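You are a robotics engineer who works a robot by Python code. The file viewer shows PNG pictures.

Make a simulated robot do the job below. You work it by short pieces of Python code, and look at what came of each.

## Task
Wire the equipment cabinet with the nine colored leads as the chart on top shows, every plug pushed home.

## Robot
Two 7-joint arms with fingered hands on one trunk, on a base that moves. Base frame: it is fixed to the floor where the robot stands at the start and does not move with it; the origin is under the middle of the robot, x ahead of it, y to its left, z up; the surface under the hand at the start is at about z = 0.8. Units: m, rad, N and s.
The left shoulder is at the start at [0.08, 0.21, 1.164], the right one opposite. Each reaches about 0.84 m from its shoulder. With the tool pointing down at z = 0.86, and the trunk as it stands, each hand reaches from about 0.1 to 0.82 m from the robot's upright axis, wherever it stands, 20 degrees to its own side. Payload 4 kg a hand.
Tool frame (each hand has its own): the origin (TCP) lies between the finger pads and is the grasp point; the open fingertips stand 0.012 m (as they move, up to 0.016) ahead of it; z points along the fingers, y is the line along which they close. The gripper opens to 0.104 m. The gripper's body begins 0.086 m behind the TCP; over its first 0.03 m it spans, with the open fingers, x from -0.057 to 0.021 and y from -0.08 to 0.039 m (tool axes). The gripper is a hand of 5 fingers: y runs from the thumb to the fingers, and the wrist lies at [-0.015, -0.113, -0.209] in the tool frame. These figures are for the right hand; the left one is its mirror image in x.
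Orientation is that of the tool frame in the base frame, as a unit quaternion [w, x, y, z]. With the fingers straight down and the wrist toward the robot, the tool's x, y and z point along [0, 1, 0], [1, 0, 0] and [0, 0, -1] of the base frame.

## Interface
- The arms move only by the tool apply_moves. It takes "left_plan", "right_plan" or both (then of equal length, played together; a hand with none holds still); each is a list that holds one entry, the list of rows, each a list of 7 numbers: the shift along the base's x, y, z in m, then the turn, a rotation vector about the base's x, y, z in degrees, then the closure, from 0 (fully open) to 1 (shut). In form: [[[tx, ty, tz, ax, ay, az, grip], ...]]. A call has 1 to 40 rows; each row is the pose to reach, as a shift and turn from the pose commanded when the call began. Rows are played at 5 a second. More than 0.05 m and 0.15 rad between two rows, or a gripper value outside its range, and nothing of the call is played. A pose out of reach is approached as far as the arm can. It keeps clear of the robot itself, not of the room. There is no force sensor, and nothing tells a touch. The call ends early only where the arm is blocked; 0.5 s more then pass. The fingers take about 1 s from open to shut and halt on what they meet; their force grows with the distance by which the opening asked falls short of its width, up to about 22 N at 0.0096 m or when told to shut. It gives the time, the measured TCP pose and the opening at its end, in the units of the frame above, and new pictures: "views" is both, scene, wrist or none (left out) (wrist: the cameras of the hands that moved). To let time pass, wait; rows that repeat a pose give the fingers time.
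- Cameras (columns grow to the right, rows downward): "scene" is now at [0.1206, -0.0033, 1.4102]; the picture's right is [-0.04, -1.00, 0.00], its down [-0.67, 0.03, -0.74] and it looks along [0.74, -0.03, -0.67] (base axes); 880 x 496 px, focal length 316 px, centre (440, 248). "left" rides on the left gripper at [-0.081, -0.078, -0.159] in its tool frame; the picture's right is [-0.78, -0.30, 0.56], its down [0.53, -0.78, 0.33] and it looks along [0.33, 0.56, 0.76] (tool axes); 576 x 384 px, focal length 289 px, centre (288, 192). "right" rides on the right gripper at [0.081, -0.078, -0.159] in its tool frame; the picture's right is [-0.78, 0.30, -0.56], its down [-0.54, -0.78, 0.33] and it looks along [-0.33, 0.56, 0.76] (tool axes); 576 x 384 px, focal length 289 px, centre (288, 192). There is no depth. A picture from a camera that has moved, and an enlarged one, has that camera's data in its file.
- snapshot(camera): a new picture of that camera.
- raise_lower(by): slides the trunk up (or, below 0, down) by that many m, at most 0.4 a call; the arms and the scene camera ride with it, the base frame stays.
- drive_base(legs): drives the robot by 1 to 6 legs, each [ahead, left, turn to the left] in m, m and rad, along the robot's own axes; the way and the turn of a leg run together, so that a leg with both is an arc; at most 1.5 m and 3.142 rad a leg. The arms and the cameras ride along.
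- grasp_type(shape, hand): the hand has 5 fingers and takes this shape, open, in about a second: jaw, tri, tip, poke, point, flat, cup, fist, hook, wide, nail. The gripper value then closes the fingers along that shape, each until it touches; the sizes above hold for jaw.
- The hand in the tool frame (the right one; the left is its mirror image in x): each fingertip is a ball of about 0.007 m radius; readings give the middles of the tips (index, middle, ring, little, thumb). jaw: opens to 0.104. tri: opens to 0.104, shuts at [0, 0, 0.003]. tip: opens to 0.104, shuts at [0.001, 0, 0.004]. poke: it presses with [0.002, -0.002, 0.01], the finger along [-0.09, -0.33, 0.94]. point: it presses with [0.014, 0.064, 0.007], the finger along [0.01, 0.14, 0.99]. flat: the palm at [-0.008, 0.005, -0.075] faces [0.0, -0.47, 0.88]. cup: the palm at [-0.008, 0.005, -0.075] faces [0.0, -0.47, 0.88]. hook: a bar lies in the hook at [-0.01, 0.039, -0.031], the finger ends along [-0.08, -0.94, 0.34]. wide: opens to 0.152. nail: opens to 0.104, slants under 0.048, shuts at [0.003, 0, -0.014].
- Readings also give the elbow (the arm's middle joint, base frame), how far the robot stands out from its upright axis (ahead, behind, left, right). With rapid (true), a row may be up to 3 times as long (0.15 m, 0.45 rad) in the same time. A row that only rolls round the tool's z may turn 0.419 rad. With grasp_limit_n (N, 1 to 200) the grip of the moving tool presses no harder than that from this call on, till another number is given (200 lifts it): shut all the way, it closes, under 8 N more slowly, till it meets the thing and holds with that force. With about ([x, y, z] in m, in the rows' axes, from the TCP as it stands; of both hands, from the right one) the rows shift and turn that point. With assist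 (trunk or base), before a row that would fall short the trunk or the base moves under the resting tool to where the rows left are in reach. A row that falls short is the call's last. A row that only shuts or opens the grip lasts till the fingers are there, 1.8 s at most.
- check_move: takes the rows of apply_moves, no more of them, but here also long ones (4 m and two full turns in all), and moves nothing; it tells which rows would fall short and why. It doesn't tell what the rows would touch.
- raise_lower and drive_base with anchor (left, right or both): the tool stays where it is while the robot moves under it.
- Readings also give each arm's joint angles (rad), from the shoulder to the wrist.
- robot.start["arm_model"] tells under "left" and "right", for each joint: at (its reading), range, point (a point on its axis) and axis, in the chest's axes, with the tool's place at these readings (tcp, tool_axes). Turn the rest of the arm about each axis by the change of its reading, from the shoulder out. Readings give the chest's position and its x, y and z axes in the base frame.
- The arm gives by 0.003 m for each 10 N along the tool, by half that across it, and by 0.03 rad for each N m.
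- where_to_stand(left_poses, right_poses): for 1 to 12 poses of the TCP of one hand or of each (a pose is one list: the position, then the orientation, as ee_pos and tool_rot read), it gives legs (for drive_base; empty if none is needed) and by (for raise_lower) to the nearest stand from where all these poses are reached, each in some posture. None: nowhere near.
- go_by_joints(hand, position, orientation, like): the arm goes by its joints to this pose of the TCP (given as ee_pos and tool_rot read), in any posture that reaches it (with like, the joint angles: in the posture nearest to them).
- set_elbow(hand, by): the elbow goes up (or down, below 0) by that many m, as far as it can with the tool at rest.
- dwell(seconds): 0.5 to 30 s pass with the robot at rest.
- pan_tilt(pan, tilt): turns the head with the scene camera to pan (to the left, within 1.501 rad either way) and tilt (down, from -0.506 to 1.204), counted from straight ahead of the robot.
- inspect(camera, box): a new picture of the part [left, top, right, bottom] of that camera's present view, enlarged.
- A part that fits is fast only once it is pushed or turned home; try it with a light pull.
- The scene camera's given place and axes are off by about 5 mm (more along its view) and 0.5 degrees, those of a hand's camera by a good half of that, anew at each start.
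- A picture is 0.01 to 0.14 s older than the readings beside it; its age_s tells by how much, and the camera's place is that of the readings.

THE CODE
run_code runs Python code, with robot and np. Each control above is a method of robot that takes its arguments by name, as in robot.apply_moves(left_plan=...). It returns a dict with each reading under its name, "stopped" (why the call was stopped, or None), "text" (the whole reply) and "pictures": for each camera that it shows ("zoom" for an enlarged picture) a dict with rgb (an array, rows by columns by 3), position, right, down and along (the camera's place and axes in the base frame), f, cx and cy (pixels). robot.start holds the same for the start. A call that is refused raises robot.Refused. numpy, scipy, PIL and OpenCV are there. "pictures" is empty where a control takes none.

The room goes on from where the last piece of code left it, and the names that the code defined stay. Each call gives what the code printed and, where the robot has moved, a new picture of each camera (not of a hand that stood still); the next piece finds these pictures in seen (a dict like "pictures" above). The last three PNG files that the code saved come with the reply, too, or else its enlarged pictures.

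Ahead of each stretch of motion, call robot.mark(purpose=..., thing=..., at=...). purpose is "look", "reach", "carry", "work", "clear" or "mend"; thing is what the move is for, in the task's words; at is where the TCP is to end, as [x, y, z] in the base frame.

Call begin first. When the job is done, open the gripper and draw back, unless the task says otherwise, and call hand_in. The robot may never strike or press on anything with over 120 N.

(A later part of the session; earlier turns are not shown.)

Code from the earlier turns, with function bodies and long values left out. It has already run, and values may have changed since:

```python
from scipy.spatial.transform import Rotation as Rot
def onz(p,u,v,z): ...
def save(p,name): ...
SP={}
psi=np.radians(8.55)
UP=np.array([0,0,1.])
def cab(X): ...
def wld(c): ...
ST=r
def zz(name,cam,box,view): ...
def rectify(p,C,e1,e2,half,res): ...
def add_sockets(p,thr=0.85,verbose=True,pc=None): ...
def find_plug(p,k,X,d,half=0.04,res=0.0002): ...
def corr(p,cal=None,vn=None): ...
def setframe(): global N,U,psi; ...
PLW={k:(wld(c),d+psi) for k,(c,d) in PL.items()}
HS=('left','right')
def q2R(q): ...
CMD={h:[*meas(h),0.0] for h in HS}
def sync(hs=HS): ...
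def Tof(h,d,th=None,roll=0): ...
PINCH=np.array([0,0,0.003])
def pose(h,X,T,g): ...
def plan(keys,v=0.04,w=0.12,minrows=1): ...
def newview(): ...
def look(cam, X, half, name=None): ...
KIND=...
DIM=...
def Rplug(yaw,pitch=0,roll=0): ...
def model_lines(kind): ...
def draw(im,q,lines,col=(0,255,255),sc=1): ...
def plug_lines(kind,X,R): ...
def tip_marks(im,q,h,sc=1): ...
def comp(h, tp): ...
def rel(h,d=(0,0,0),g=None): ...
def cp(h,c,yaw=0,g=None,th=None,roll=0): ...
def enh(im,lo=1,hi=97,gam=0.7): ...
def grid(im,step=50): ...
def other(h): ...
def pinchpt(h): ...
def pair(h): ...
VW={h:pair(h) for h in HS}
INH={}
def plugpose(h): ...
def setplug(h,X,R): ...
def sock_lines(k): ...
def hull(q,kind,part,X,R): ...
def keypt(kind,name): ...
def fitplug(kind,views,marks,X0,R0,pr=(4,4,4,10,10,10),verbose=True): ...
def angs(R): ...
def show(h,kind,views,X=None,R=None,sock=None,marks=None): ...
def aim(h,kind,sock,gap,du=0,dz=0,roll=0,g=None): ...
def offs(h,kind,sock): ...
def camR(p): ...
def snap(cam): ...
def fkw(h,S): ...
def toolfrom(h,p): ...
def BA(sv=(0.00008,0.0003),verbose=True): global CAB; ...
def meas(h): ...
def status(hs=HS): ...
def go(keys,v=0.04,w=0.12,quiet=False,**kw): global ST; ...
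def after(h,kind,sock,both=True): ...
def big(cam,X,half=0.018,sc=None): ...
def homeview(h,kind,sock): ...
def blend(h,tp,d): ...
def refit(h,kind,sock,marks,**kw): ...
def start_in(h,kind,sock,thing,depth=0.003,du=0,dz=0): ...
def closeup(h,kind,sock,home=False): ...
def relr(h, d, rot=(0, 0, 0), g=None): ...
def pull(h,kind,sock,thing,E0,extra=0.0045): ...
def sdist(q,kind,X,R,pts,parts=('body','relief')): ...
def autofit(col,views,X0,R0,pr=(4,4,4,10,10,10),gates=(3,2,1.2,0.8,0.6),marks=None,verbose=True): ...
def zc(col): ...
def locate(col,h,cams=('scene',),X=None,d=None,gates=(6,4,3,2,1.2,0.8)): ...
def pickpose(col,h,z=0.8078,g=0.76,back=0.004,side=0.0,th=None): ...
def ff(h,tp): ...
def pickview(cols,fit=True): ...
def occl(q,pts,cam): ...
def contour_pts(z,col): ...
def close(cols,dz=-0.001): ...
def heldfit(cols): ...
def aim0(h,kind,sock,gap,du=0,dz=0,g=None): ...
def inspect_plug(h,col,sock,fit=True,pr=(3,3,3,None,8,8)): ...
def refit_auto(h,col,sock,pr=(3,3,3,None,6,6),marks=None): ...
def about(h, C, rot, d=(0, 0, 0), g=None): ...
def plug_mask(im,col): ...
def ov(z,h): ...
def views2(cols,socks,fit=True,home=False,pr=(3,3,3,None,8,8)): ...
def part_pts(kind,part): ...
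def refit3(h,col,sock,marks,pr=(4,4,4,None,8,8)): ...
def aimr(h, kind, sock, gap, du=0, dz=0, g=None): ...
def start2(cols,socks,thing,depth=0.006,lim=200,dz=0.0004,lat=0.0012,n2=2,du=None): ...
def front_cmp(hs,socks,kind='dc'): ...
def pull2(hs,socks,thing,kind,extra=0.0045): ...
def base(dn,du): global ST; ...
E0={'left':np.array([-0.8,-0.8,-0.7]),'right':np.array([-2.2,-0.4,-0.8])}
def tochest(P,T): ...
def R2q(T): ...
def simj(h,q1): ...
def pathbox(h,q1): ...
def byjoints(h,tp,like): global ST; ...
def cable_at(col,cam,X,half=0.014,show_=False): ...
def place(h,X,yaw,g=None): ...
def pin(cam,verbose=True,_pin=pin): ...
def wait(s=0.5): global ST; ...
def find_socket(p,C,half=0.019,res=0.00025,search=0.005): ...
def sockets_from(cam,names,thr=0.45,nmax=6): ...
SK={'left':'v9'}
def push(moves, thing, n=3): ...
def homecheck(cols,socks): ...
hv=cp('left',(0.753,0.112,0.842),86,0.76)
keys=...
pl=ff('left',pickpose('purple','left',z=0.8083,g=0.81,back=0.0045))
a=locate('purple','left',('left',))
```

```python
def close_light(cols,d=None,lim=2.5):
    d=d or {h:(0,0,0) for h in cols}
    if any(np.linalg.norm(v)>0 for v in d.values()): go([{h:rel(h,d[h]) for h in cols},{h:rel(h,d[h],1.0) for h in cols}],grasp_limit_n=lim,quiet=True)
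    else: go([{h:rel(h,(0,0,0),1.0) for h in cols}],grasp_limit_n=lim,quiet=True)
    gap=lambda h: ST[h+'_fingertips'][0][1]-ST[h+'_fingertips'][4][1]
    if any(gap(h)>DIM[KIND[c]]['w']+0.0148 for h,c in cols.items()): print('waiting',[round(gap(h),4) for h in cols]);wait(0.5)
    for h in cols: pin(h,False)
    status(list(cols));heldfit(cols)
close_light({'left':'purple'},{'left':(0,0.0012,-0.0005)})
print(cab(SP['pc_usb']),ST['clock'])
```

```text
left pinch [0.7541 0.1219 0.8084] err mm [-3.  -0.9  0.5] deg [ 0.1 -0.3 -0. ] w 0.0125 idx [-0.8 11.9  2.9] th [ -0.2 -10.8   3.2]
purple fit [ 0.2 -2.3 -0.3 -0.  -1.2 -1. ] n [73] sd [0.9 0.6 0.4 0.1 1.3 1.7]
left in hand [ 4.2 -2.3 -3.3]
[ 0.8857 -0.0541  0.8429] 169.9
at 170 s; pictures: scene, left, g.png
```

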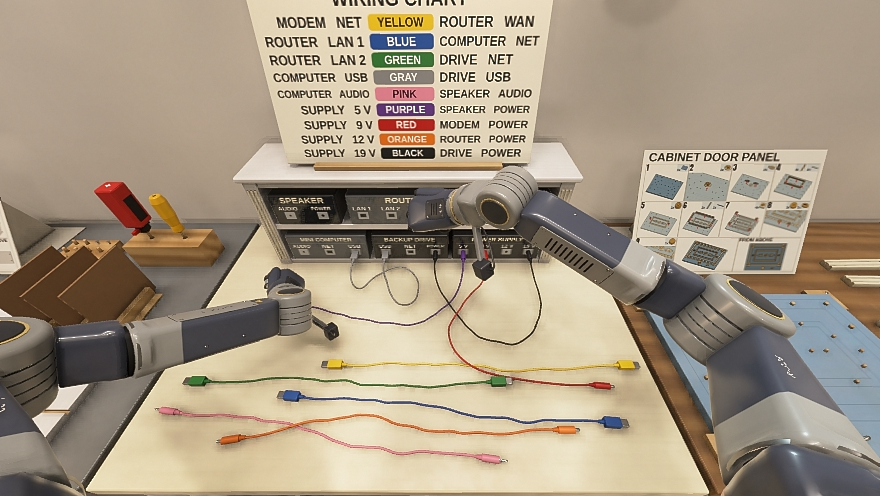

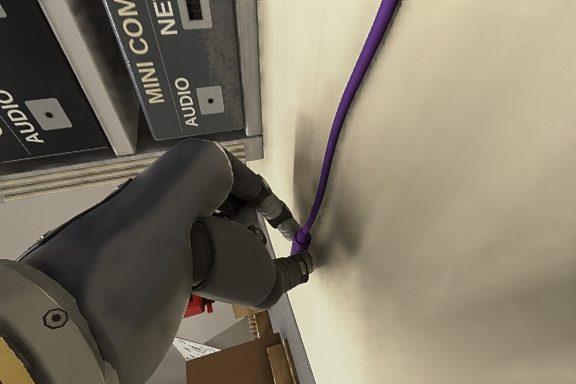

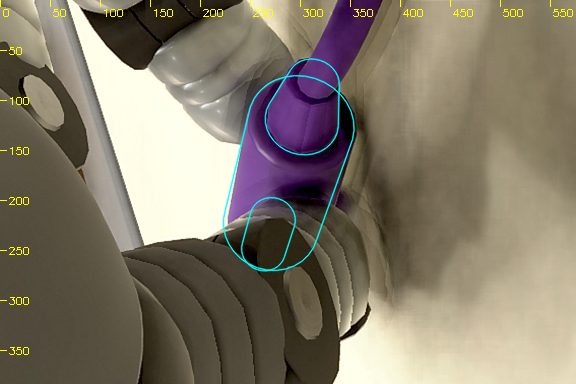

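```python
R=Rplug(PLW['purple','left'][1]);setplug('left',pinchpt('left')+R@np.array([0.0036,-0.0014,-0.0033]),R)
E0['left']=np.array([-2.0,-0.8,-0.3])
C=SP['pc_usb']+wld([-0.0255,0,0.0045+0.0058])
t1=place('left',C+0.005*UP,psi);
keys=[{'left':rel('left',(0,-0.004,0.025)),'n':2},{'left':cp('left',(0.795,0.03,0.875),42)},{'left':blend('left',t1,(-0.012,0.002,0.008))},{'left':t1,'n':1.5}]
robot.mark(purpose='carry',thing='purple lead',at=t1[0].tolist())
go(keys,v=0.045,w=0.135,quiet=True);pin('left');pin('right')
X,R=plugpose('left');VW['left']=[big('left',X,0.022),big('right',X,0.03)];m=refit_auto('left','purple','pc_usb');status(['left'])
save(show('left','dc',VW['left'],marks=m),'g.png');print(ST['clock'])
```

```text
pin left70 6 [-0.   0.   1.4 -0.1  0.1  0.2] rms 0.21
pin right70 6 [-1.3  1.4 -0.1 -1.6 -1.3 -0.2] rms 0.11
purple fit [0. 0. 0. 0. 0. 0.] n [0, 0] sd [3.  3.  3.  0.1 6.  6. ]
left end-socket mm [-3.4  1.2 16. ] angles [ 0.3 -0.3 -0.1]
in hand [ 3.6 -1.4 -3.3]
left pinch [ 0.8557 -0.0516  0.8624] err mm [-2.9  0.3  0.6] deg [-0.1  0.3  0.3] w 0.0 idx [-1.6  7.   4.7] th [ 0.4 -6.4  3.9]
174.0
at 174 s; pictures: scene, left, g.png
```

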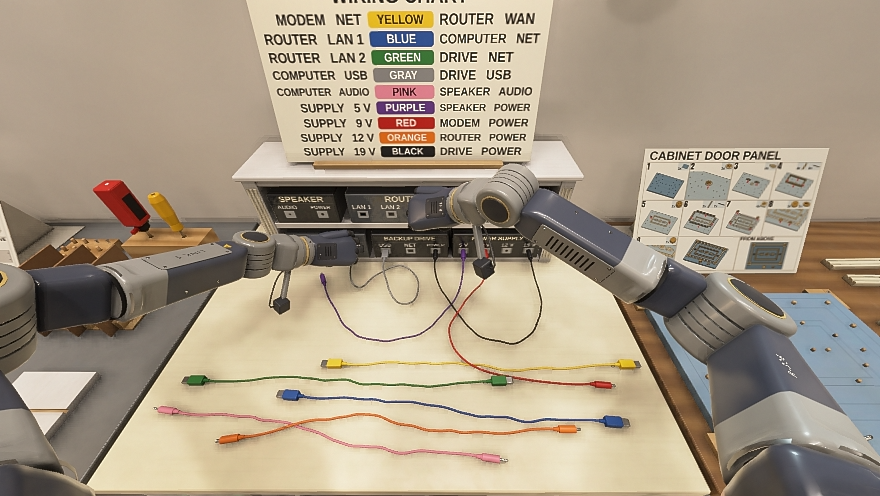

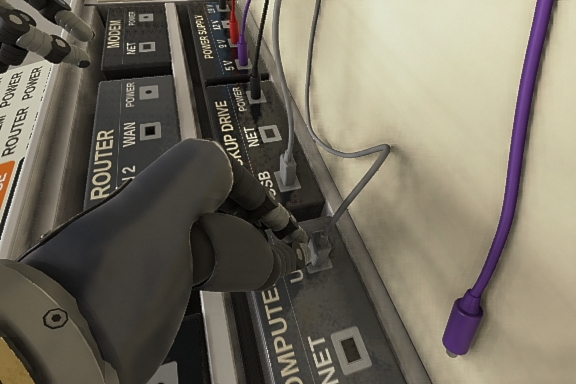

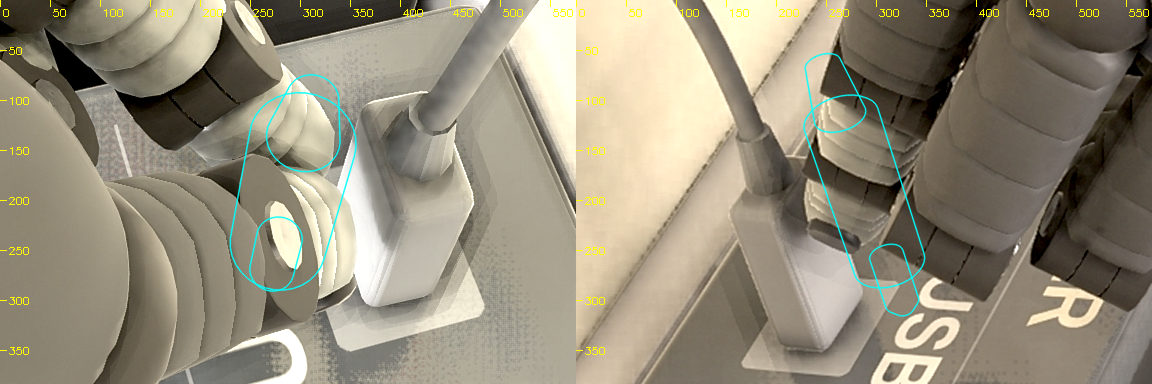

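```python
q=corr(snap('left'));A=onz(q,456,342,0.8058);B=onz(q,468,308,0.8058);X=(A+B)/2;d=np.arctan2(*(A-B)[[1,0]]);pin('scene')
a=locate('purple','left',('left','scene'),X,d)
pl=ff('left',pickpose('purple','left',z=0.8078,g=0.81,back=0.0042))
keys=[{'left':rel('left',(-0.012,0.02,0.004),0.85),'n':2},{'left':blend('left',pl,(0,0,0.025))},{'left':pl,'n':3}]
robot.mark(purpose='mend',thing='purple lead',at=pl[0].tolist())
go(keys,quiet=True,grasp_limit_n=4);pin('left');status(['left']);pickview({'left':'purple'})
```

```text
pin scene70 5 [ 0.2 -0.  -0.  -0.2  0.5  0.6] rms 0.12
purple left [0.8228 0.0219 0.8053] yaw 25.2 [170, 161]
pin left71 6 [ 0.7 -0.2  0.9 -0.6  0.3  1.1] rms 0.3
left pinch [0.8182 0.0208 0.8082] err mm [-2.7 -0.2  0.1] deg [-0.3  0.4 -0.1] w 0.0176 idx [ 0.4 16.5  4.2] th [  0.  -17.6   3.3]
left pinch-plug (along, left, up) mm [-4.6  0.9  3. ]
at 177 s; pictures: scene, left, g.png
```

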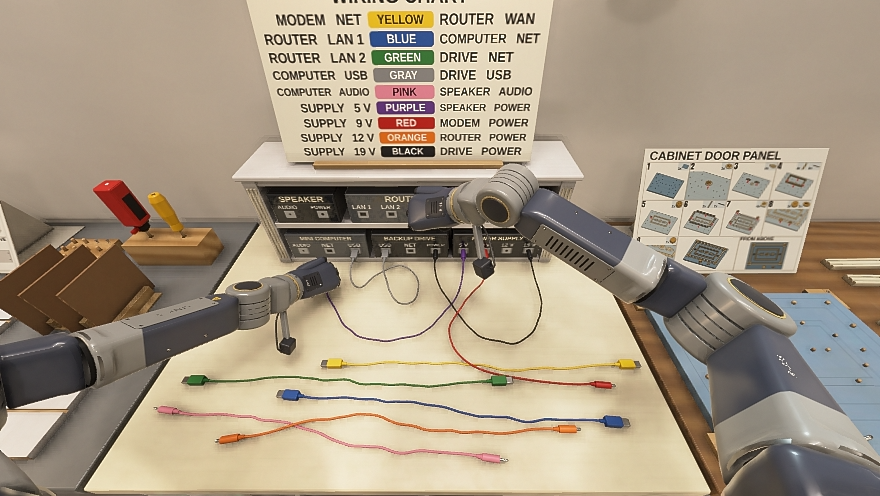

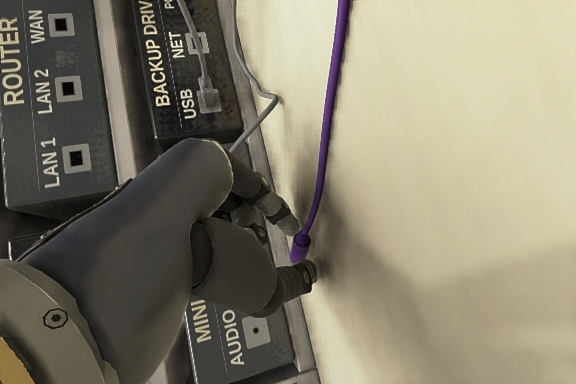

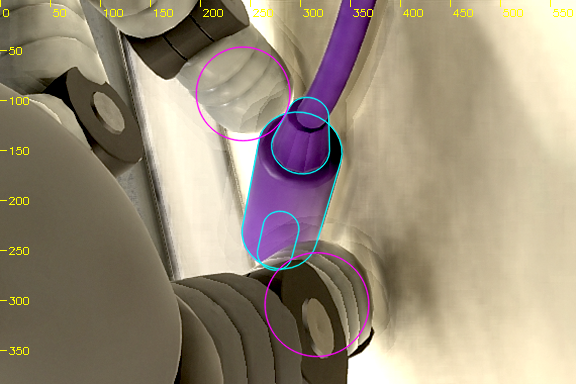

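```python
close_light({'left':'purple'},{'left':(0.0003,-0.0006,-0.001)},lim=4)
x,Rh=INH['left'];print(ST['clock'])
E0['left']=np.array([-2.6,0.0,0.3])
C=SP['pc_usb']+wld([-0.0255,0.0005,0.0045+0.0058])
t1=place('left',C+0.004*UP,psi);t2=blend('left',t1,(0,0,-0.004-0.003-0.002))
keys=[{'left':rel('left',(0.002,-0.003,0.022)),'n':1.5},{'left':cp('left',(0.842,-0.025,0.868),9),'n':2},{'left':t1,'n':2},{'left':t2,'n':2}]
robot.mark(purpose='mend',thing='purple lead',at=t2[0].tolist())
go(keys,quiet=True);pin('left');pin('right')
X,R=plugpose('left');setplug('left',X+0.003*UP,R);X,R=plugpose('left');VW['left']=[big('left',X,0.022),big('right',X,0.03)];m=refit_auto('left','purple','pc_usb');status(['left'])
save(show('left','dc',VW['left'],marks=m),'g.png');print(ST['clock'])
```

```text
left pinch [0.8181 0.019  0.8085] err mm [-3.2 -1.4  1.4] deg [-0.3  0.2 -0.1] w 0.0011 idx [-1.8 11.   5.3] th [  0.3 -11.5   3.8]
purple fit [ 0.8  0.1  0.1 -0.   0.1 -0.2] n [61] sd [0.9 0.6 0.4 0.1 1.5 1.8]
left in hand [ 4.8  0.1 -2.9]
177.6
pin left73 6 [-0.1 -0.   1.3 -0.2 -0.2 -1.4] rms 0.2
pin right73 6 [-1.6  0.8  0.5 -0.9 -0.7  0.6] rms 0.17
purple fit [ 0.6  0.5 -2.3  0.  -6.6 -0.2] n [71, 34] sd [0.3 0.2 0.2 0.1 0.7 1.3]
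left end-socket mm [-2.4  0.4 10.5] angles [0.3 6.5 0. ]
in hand [ 5.4  0.7 -2.2]
left pinch [ 0.8551 -0.0545  0.853 ] err mm [-2.9 -0.8  2.2] deg [0.  0.1 0.5] w 0.0041 idx [-0.2  9.4  4.5] th [  0.7 -12.3   2.8]
179.5
at 180 s; pictures: scene, left, g.png
```

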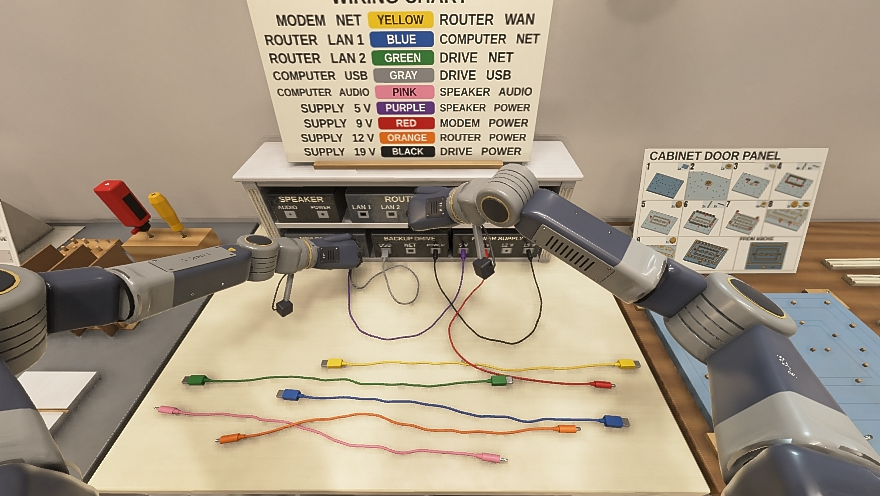

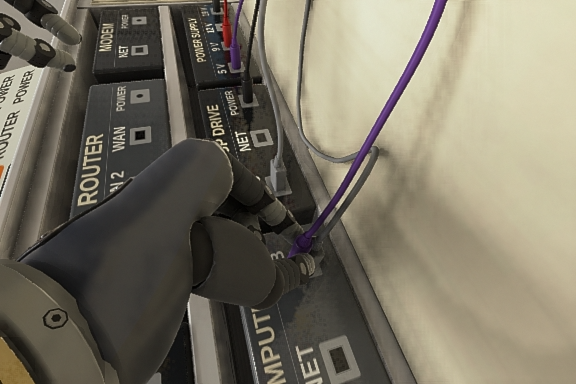

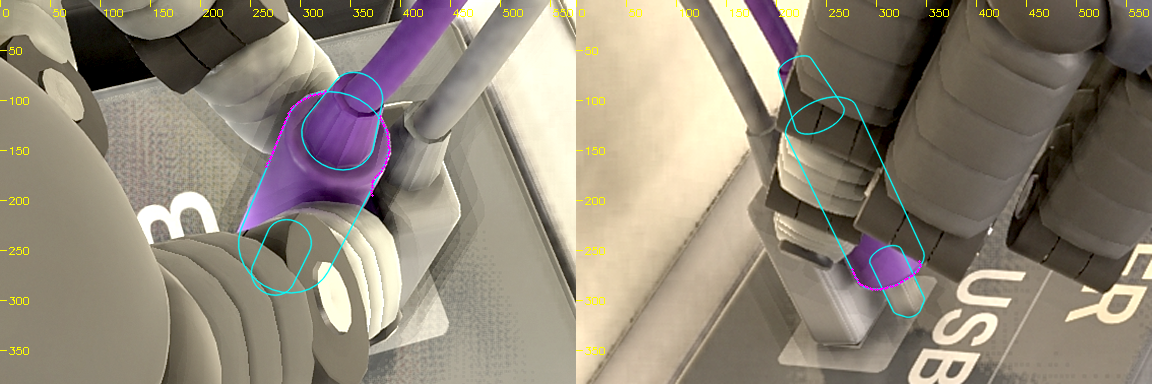

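```python
k1=relr('left',(0.001,-0.003,0.0035),(5,0,0));k2=relr('left',(0.0017,-0.0058,0.003),(12,0,0));k3=relr('left',(0.0017,-0.0058,-0.001),(13,0,0))
robot.mark(purpose='mend',thing='purple lead',at=k3[0].tolist())
go([{'left':k1,'n':1},{'left':k2,'n':1},{'left':k3,'n':2}],quiet=True,grasp_limit_n=2.5);pin('left');pin('right')
X,R=plugpose('left');setplug('left',X+0.002*UP,R);X,R=plugpose('left');VW['left']=[big('left',X,0.022),big('right',X,0.03)];m=refit_auto('left','purple','pc_usb');status(['left'])
def inhand(h):
    x,Rh=INH[h];a=Rh[:,0];r=x-PINCH;r0=r-(r@a)*a;y=np.array([0,1.,0]);up=np.cross(a,y)*(-1 if h=='left' else 1)
    print(h,'behind centre %.1f  above pinch line %.1f  toward index %.1f  rel tilt %.1f'%((r@a)*1e3,(r0@up)/np.linalg.norm(up)*1e3,r0@y*1e3,np.degrees(np.arcsin(a[2]))))
inhand('left')
save(show('left','dc',VW['left'],marks=m),'g.png');print(ST['clock'])
```

```text
pin left74 6 [ 0.7  1.3  1.8 -1.2  0.9 -1.8] rms 0.24
pin right74 6 [-1.7  0.9  0.6 -0.9 -0.6  0.6] rms 0.18
purple fit [-1.7  0.4 -1.5 -0.  -2.2 -0.1] n [71, 0] sd [1.7 1.  0.9 0.1 3.6 4. ]
left end-socket mm [-2.2 -5.4 10.9] angles [-1.9  8.5 13.1]
in hand [ 3.8  2.  -1.6]
left pinch [ 0.8569 -0.0608  0.8519] err mm [-2.8 -0.7  2.3] deg [-0.1  0.1  0.4] w 0.0019 idx [-0.2  9.4  4.5] th [ -0.6 -13.5   3.9]
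left behind centre 3.5  above pinch line -2.5  toward index -1.6  rel tilt 41.0
180.9
at 181 s; pictures: scene, left, g.png
```

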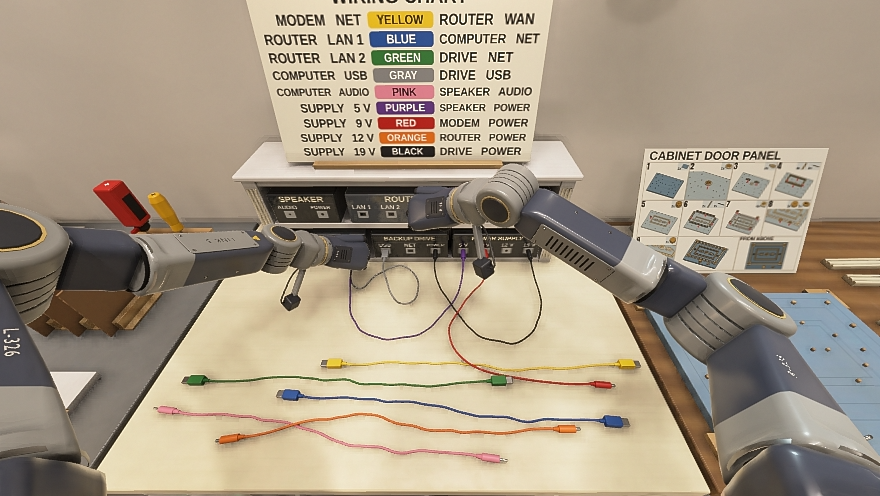

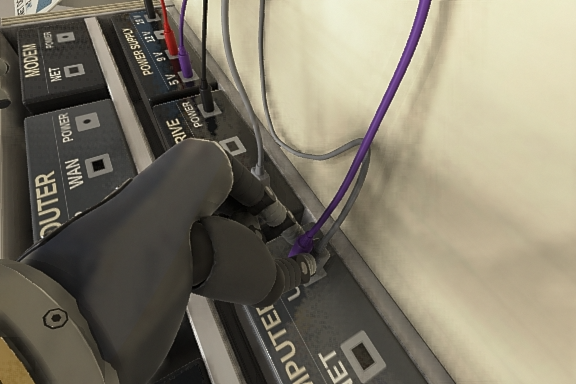

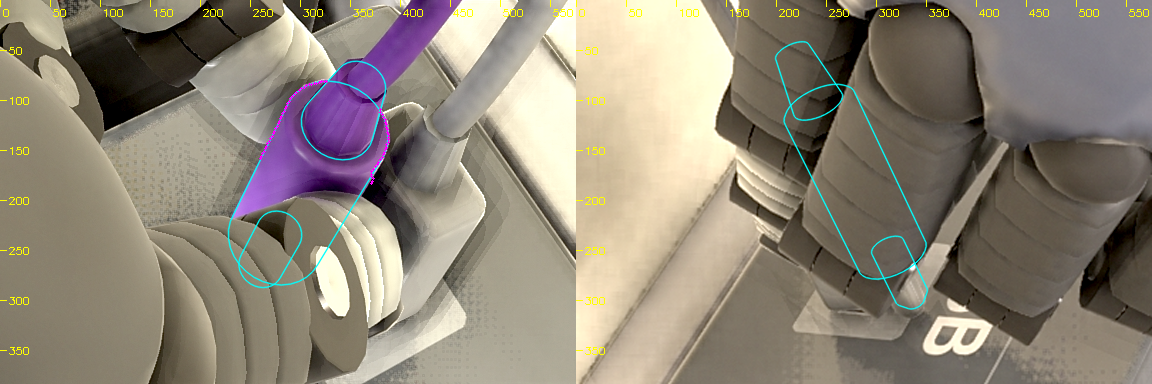

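```python
x,Rh=INH['left'];x=x.copy();x[1]+=0.001;INH['left']=(x,Rh)
E0['left']=np.array([-2.6,-0.3,0.0])
tl=aimr('left','dc','spk_pow',0.005,dz=0.0005)
keys=[{'left':rel('left',(-0.006,0.002,0.018)),'n':1},{'left':blend('left',tl,(-0.005,-0.004,-0.012)),'n':2.5},{'left':tl,'n':1.2}]
robot.mark(purpose='carry',thing='purple lead',at=tl[0].tolist())
go(keys,quiet=True,grasp_limit_n=4,v=0.046);CO={'left':'purple'};SK={'left':'spk_pow'};views2(CO,SK);inhand('left')
```

```text
left pinch [ 0.8553 -0.0007  0.9617] err mm [-1.5 -0.5 -0.5] deg [-0.2 -0.1  0.2] w 0.0036 idx [-0.2  9.4  4.5] th [ -0.6 -12.3   3.3]
purple fit [ 1.  -0.  -1.1 -0.  -0.3  5.4] n [85, 94] sd [0.2 0.2 0.1 0.1 0.4 0.8]
left end-socket mm [-3.   2.  -0.9] angles [ 5.6  0.4 -0. ]
in hand [ 4.5  0.6 -3.7]
clock 183.3
left behind centre 4.5  above pinch line -3.7  toward index -0.2  rel tilt 40.4
at 184 s; pictures: scene, left, g.png
```

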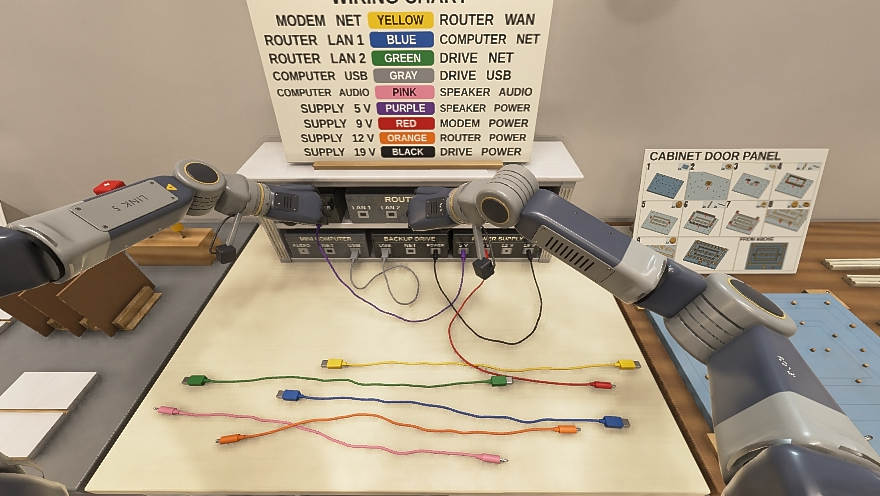

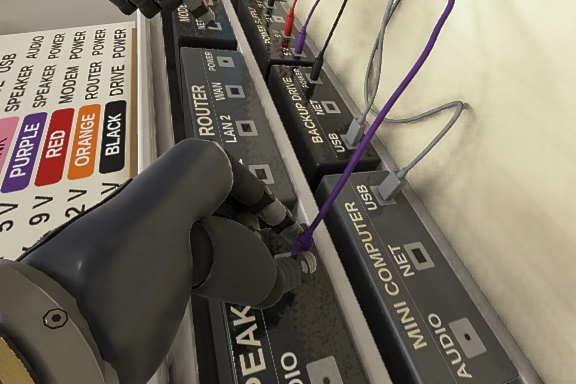

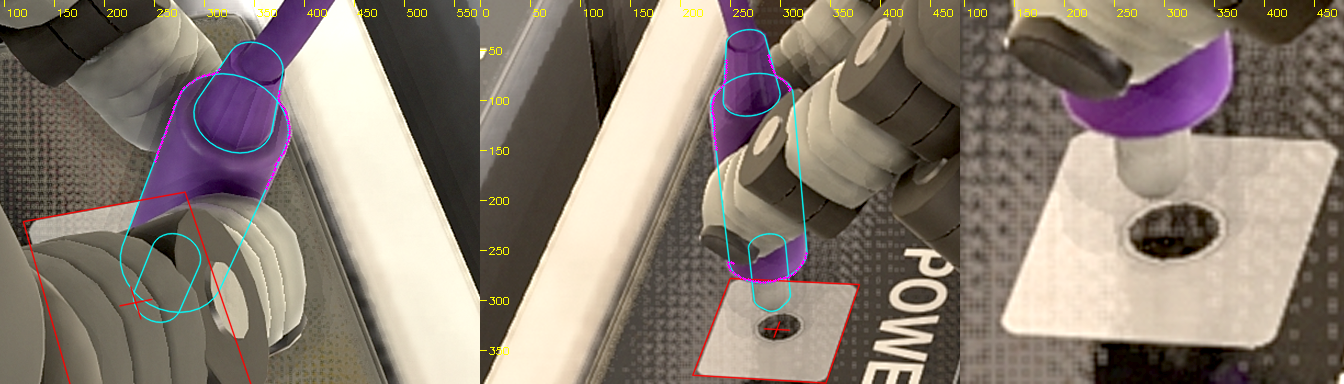

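```python
import inspect as _ins
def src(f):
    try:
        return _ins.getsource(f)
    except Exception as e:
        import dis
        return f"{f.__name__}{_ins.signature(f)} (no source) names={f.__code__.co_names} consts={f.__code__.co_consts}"
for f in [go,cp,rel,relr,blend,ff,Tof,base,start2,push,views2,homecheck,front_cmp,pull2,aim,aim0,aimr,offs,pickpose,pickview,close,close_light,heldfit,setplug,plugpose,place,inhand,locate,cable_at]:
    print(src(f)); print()
```

```text
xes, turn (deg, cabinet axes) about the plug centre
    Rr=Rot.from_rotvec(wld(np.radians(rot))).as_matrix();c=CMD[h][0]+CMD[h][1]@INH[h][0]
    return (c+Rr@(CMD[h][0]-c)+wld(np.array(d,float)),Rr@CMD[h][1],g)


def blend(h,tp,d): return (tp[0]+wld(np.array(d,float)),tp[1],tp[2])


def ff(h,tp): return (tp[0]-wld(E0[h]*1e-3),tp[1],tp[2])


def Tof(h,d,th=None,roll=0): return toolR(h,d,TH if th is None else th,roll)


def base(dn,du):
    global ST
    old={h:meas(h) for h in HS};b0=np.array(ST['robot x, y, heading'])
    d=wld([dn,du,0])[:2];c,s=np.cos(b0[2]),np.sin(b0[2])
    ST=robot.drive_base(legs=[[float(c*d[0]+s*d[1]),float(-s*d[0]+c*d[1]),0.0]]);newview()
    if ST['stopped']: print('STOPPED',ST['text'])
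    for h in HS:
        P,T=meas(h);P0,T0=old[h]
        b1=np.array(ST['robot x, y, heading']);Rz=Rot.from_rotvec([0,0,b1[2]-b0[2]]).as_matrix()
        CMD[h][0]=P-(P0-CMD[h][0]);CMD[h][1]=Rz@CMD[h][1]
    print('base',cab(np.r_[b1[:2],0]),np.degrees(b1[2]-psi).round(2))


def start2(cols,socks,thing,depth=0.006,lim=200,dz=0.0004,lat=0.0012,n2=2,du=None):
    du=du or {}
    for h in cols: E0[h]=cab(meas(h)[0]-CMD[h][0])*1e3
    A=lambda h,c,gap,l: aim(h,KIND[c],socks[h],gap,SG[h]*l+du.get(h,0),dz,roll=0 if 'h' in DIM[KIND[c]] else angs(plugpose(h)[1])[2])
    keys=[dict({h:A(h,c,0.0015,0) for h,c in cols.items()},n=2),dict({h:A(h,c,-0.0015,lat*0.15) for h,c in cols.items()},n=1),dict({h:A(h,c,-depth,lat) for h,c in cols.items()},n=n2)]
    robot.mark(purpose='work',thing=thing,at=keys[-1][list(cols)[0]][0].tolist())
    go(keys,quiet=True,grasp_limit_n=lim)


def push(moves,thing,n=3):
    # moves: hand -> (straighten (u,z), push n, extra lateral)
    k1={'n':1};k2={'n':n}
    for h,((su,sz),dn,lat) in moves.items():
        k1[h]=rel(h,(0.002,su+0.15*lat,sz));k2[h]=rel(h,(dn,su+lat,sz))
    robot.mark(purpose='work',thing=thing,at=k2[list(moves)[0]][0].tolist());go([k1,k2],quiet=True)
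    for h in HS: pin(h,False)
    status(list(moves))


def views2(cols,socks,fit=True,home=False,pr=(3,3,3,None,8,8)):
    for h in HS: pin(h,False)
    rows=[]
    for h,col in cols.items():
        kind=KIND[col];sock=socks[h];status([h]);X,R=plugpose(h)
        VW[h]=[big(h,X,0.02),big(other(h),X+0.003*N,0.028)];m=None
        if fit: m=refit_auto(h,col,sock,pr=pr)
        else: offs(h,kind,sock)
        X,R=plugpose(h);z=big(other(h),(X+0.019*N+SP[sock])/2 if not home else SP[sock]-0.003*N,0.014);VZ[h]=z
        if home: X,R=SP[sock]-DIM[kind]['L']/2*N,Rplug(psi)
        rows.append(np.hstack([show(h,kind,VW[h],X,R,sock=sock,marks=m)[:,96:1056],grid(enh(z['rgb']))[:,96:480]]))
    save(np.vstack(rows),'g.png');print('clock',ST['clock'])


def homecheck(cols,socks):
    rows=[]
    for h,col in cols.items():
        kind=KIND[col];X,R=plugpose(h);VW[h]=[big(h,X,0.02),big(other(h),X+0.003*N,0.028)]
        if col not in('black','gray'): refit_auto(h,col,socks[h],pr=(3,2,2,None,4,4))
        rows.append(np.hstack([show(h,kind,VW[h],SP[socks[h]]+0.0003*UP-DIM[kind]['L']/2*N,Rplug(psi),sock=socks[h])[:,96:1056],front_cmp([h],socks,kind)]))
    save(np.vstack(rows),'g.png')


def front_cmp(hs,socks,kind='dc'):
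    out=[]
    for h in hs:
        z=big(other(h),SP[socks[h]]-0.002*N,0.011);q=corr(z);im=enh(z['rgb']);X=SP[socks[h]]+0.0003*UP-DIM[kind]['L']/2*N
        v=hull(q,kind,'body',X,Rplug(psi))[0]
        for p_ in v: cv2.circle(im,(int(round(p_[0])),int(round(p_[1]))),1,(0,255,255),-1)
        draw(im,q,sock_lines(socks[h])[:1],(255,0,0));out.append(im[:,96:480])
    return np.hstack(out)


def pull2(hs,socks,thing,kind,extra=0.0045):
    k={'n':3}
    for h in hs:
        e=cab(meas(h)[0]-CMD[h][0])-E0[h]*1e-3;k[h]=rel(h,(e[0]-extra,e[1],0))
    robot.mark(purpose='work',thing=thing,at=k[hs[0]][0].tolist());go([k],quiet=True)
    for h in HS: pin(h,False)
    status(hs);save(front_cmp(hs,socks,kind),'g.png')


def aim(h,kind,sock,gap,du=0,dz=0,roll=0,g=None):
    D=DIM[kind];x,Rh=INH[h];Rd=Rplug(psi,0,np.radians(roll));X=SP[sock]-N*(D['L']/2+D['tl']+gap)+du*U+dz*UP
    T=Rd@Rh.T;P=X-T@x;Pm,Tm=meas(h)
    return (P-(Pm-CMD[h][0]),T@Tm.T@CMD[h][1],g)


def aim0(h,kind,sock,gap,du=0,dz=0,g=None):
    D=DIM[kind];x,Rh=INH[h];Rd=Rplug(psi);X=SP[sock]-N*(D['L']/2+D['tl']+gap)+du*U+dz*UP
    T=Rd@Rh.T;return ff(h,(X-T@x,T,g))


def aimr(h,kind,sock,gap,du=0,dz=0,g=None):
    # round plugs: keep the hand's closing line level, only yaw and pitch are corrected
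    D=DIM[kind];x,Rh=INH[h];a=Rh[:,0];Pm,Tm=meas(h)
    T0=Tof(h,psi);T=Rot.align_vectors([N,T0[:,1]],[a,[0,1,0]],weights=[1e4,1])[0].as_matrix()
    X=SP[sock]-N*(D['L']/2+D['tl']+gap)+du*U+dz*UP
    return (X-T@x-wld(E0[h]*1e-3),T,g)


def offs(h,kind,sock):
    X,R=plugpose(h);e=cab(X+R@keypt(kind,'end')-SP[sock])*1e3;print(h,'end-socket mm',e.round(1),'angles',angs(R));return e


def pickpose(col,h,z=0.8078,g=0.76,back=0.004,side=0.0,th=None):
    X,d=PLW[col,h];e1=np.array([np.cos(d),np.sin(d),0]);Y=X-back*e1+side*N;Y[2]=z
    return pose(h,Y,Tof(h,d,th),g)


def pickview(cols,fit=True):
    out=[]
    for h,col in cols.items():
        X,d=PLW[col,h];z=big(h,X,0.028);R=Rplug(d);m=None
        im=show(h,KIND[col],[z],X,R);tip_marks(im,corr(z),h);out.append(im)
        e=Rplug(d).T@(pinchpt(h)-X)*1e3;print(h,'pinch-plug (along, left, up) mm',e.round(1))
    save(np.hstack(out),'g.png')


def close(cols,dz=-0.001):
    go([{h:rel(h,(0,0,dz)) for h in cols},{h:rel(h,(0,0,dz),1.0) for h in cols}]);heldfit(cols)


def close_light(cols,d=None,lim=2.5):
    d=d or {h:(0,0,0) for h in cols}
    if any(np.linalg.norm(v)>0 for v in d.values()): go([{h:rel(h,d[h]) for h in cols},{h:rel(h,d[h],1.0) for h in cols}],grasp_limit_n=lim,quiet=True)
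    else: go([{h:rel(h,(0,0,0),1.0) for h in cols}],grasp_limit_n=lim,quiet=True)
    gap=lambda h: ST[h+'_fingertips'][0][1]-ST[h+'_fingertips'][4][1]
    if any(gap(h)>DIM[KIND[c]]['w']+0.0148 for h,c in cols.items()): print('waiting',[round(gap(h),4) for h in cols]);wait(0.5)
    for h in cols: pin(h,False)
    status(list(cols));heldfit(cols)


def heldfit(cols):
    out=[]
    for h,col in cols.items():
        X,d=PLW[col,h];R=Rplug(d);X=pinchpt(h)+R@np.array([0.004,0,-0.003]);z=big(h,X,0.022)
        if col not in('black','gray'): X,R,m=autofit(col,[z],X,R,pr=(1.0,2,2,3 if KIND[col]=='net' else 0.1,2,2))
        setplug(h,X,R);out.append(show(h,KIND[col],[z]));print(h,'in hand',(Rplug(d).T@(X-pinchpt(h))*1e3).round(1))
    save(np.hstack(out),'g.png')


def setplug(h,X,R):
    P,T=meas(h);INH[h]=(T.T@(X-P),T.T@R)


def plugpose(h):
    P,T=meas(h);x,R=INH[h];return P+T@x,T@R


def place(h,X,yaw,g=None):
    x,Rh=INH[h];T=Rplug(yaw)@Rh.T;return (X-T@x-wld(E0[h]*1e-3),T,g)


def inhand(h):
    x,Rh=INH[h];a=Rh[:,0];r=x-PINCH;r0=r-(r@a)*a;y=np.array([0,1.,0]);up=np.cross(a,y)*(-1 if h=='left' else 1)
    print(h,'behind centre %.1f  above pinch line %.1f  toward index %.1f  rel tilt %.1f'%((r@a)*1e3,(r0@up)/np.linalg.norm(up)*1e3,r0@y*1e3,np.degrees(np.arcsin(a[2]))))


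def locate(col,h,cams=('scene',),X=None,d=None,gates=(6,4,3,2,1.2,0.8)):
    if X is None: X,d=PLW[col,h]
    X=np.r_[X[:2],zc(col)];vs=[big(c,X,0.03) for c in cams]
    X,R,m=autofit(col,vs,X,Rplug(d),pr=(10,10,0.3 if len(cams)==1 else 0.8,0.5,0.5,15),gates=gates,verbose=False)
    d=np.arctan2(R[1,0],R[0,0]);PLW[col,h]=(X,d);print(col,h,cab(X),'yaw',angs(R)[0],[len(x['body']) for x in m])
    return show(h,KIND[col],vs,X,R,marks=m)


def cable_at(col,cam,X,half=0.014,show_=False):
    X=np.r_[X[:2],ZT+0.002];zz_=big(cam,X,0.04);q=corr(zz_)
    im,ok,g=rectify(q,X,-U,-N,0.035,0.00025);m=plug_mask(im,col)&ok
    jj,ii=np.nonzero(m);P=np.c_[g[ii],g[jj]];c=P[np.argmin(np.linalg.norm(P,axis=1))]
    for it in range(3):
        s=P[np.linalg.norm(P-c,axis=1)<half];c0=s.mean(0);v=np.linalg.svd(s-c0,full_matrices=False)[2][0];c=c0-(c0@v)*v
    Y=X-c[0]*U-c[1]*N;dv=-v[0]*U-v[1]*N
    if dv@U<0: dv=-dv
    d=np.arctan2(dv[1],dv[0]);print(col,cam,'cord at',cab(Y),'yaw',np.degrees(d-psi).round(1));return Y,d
at 184 s; pictures: none, as the robot has not moved
```

```python
views2(CO,SK)
inhand('left')
s=robot.snapshot(camera='scene')
save(s['pictures']['scene']['rgb'],'s.png')
```

```text
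left pinch [ 0.8553 -0.0007  0.9617] err mm [-1.5 -0.5 -0.5] deg [-0.2 -0.1  0.2] w 0.0036 idx [-0.2  9.4  4.5] th [ -0.6 -12.3   3.3]
purple fit [ 0.  -0.  -0.  -0.   0.1 -0. ] n [86, 97] sd [0.2 0.1 0.1 0.1 0.4 0.8]
left end-socket mm [-3.  2. -1.] angles [ 5.6  0.3 -0. ]
in hand [ 4.5  0.6 -3.7]
clock 183.3
left behind centre 4.5  above pinch line -3.7  toward index -0.2  rel tilt 40.5
at 184 s; pictures: g.png, s.png
```

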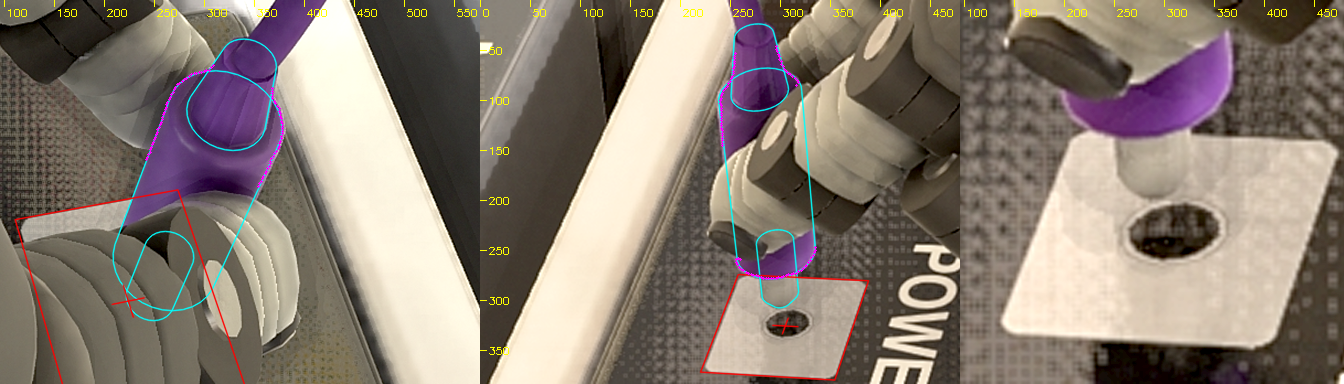

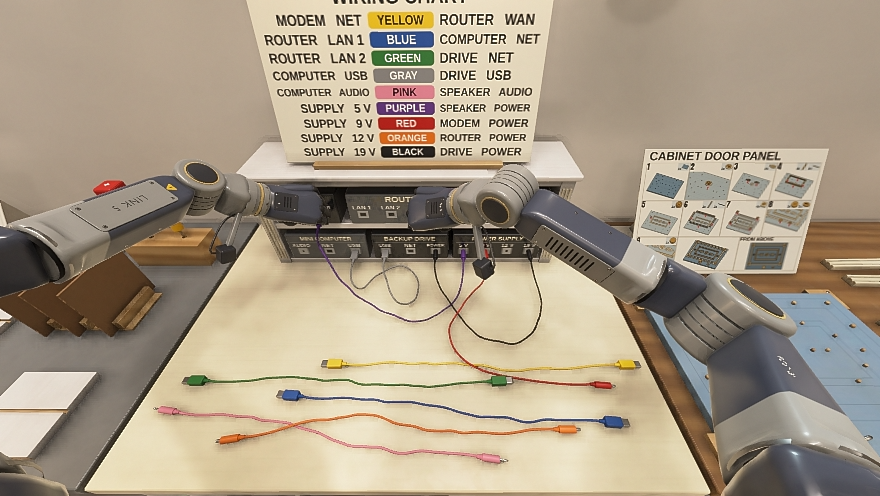

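```python
start2(CO,SK,'purple lead',depth=0.012,lat=0.003,dz=0.0009)
views2(CO,SK)
inhand('left')
```

```text
left pinch [0.8686 0.001  0.9669] err mm [-3.  -2.6  2.7] deg [-0.4  0.2  0.1] w 0.0016 idx [-2.1  8.4  4.9] th [-2.3 -9.   3.2]
purple fit [ 2.7 -3.6  1.4  0.  -1.3 -5.3] n [8, 17] sd [1.4 1.3 0.4 0.1 0.8 4. ]
left end-socket mm [13.  -4.9  5.9] angles [-5.4  1.1 -0.2]
in hand [ 7.2 -3.5 -2.4]
clock 185.1
left behind centre 7.4  above pinch line -2.5  toward index 2.8  rel tilt 39.4
at 186 s; pictures: scene, left, g.png
```

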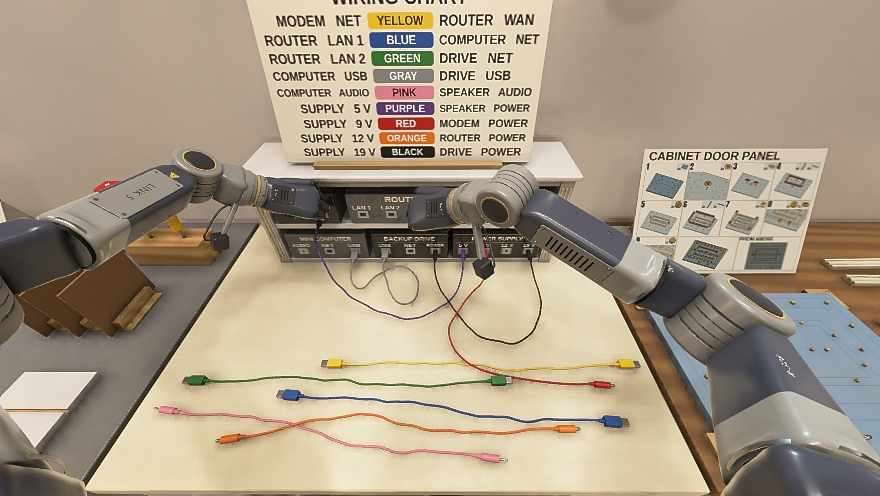

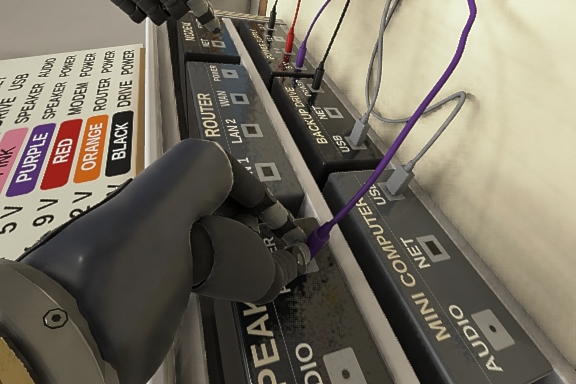

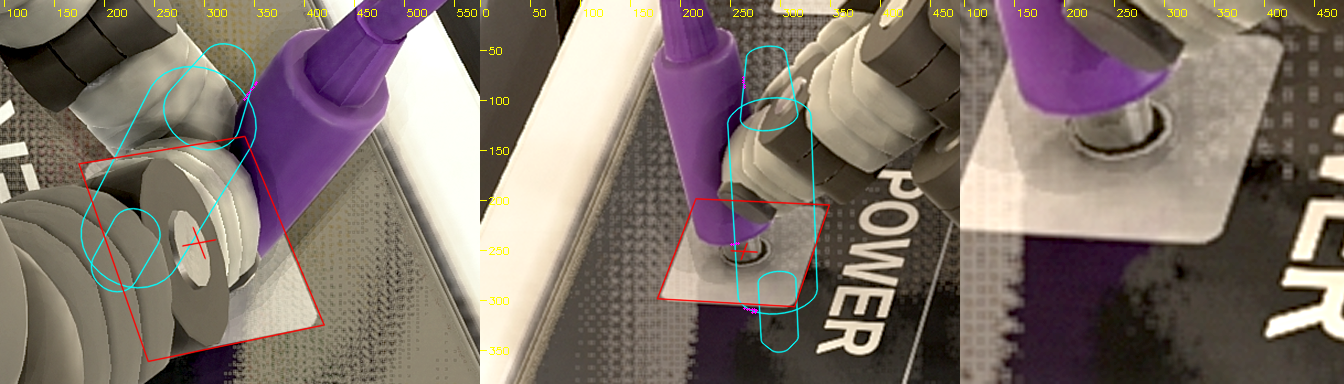

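```python
h='left';kind='dc';sock='spk_pow'
R0=Rplug(psi,np.radians(-6)) 
print(angs(R0))
R0=Rplug(psi,np.radians(6)) if angs(R0)[1]<0 else R0
X0=SP[sock]+0.0004*UP-R0[:,0]*(0.014+0.0045)
VW[h]=[big(h,X0,0.024),big(other(h),X0,0.028)]
X,R,m=autofit('purple',VW[h],X0,R0,pr=(4,3,3,0.1,8,8))
setplug(h,X,R);offs(h,kind,sock);print(cab(X), cab(X+R@keypt(kind,'end')-SP[sock])*1e3)
save(show(h,kind,VW[h],X,R,sock=sock,marks=m),'g.png')
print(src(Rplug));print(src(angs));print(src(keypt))
```

```text
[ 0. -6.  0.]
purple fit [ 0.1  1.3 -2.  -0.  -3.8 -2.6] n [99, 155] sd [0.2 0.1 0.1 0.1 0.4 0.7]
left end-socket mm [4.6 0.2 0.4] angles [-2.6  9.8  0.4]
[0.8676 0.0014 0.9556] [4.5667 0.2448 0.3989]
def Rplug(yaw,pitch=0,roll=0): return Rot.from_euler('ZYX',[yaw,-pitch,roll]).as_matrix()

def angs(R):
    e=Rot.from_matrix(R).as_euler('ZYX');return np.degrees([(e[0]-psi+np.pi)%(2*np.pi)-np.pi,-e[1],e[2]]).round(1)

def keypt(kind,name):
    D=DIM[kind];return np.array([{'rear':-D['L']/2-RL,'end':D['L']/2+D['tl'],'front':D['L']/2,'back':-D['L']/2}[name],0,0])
at 186 s; pictures: g.png
```

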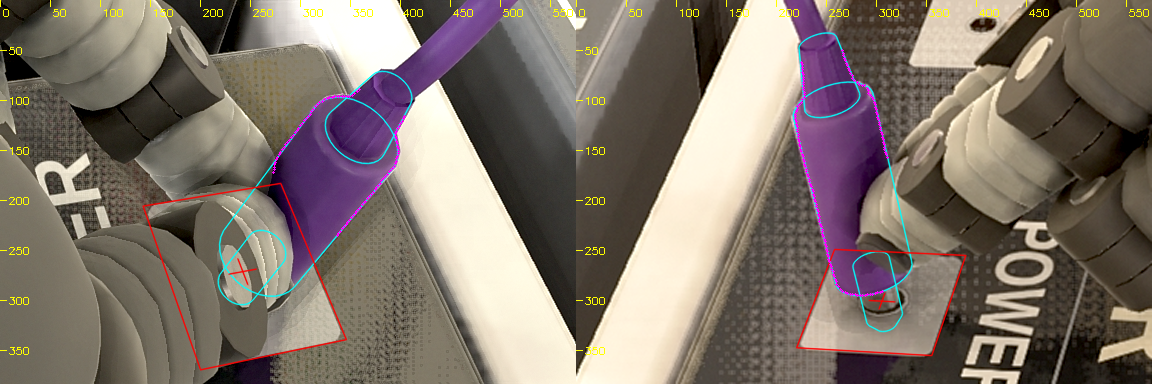

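```python
h='left';Xp,Rp=X.copy(),R.copy()
G=Xp-0.004*Rp[:,0]-0.0005*UP
E0['left']=np.array([-1.5,-0.4,-0.3])
tp=ff(h,pose(h,G,Tof(h,psi+np.radians(-1),50),0.76))
print(cab(G),cab(tp[0]-CMD[h][0]),np.degrees(Rot.from_matrix(tp[1]@CMD[h][1].T).magnitude()))
robot.mark(purpose='mend',thing='purple lead',at=tp[0].tolist())
k1=rel(h,(-0.005,-0.001,0.002),0.76);k1=(k1[0],k1[1],0.76)
go([{h:k1,'n':2},{h:blend(h,tp,(0,0,0.004)),'n':2},{h:tp,'n':1}])
for c in HS: pin(c,False)
VW[h]=[big(h,Xp,0.024),big(other(h),Xp,0.028)]
X,R,m=autofit('purple',VW[h],Xp,Rp,pr=(2,2,2,0.1,4,4))
setplug(h,X,R);offs(h,kind,sock);inhand(h)
im=show(h,kind,VW[h],X,R,sock=sock,marks=m);save(im,'g.png')
```

```text
[0.8636 0.0016 0.9544] [-0.0068 -0.0017 -0.0098] 10.20871975428858
left pinch [0.8641 0.0022 0.9554] err mm [-1.   0.2  0.7] deg [ 0.  -0.   0.1] w 0.0258 idx [ 0.2 19.6  5. ] th [  0.3 -21.6   2.6]
purple fit [-0.  -0.3  1.1 -0.   2.5  0.7] n [113, 54] sd [0.2 0.2 0.2 0.1 0.6 1. ]
left end-socket mm [4.5 0.2 0.5] angles [-1.9  7.3  0.2]
left behind centre 2.8  above pinch line 1.5  toward index -0.6  rel tilt 42.7
at 187 s; pictures: scene, left, g.png
```

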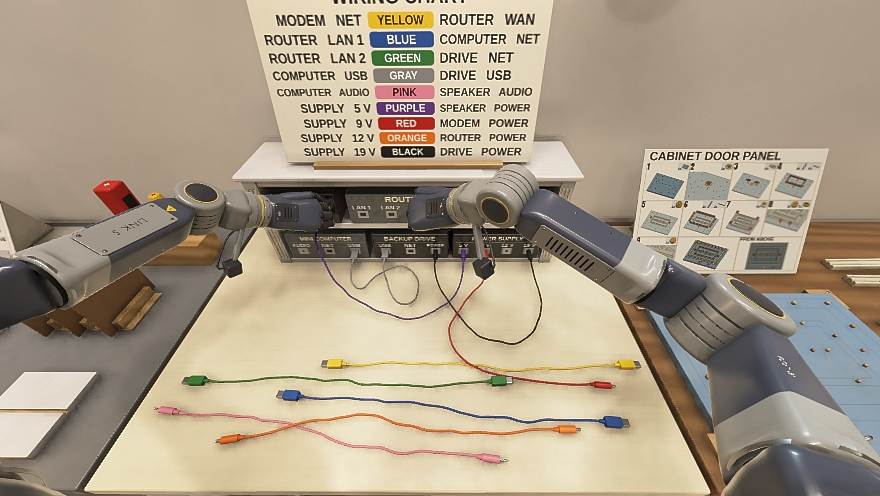

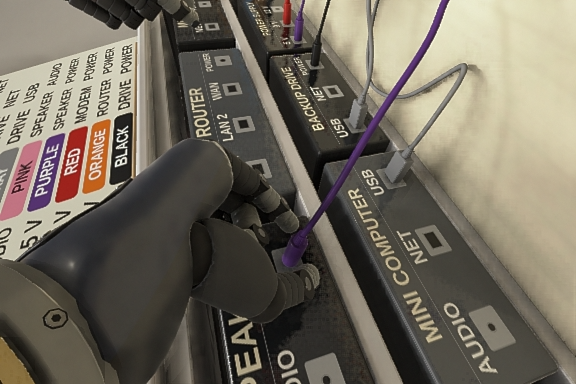

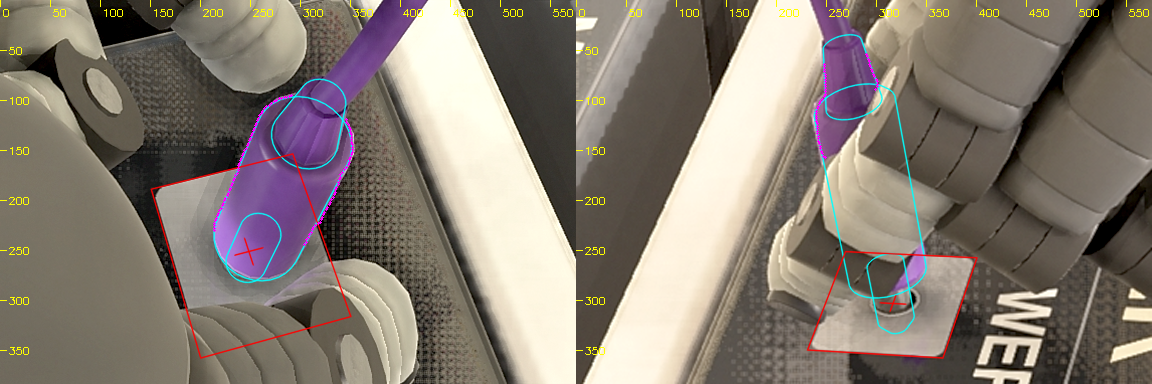

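```python
robot.mark(purpose='mend',thing='purple lead',at=CMD[h][0].tolist())
go([{h:rel(h,(-0.0005,0,0.0003),1.0)}],grasp_limit_n=200)
setplug(h,X,R)
views2(CO,SK);inhand(h)
```

```text
left pinch [0.8616 0.0017 0.9542] err mm [-3.  -0.3 -0.8] deg [-0.1  0.   0.1] w 0.0039 idx [-2.1  1.6  3.3] th [ 0.3 -7.2  1.2]
left pinch [0.8626 0.0016 0.9541] err mm [-2.  -0.5 -0.9] deg [-0.1  0.   0.1] w 0.0039 idx [-2.1  1.6  3.3] th [ 0.3 -7.2  1.2]
purple fit [-0.4  0.8  7.3  0.  18.3 -0.7] n [0, 96] sd [1.4 2.2 0.7 0.1 1.3 5.9]
left end-socket mm [4.  0.6 0.2] angles [ -2.4 -11.    0.3]
in hand [4.4 0.2 9.6]
clock 189.0
left behind centre 2.5  above pinch line 10.3  toward index -0.3  rel tilt 61.0
at 189 s; pictures: scene, left, g.png
```

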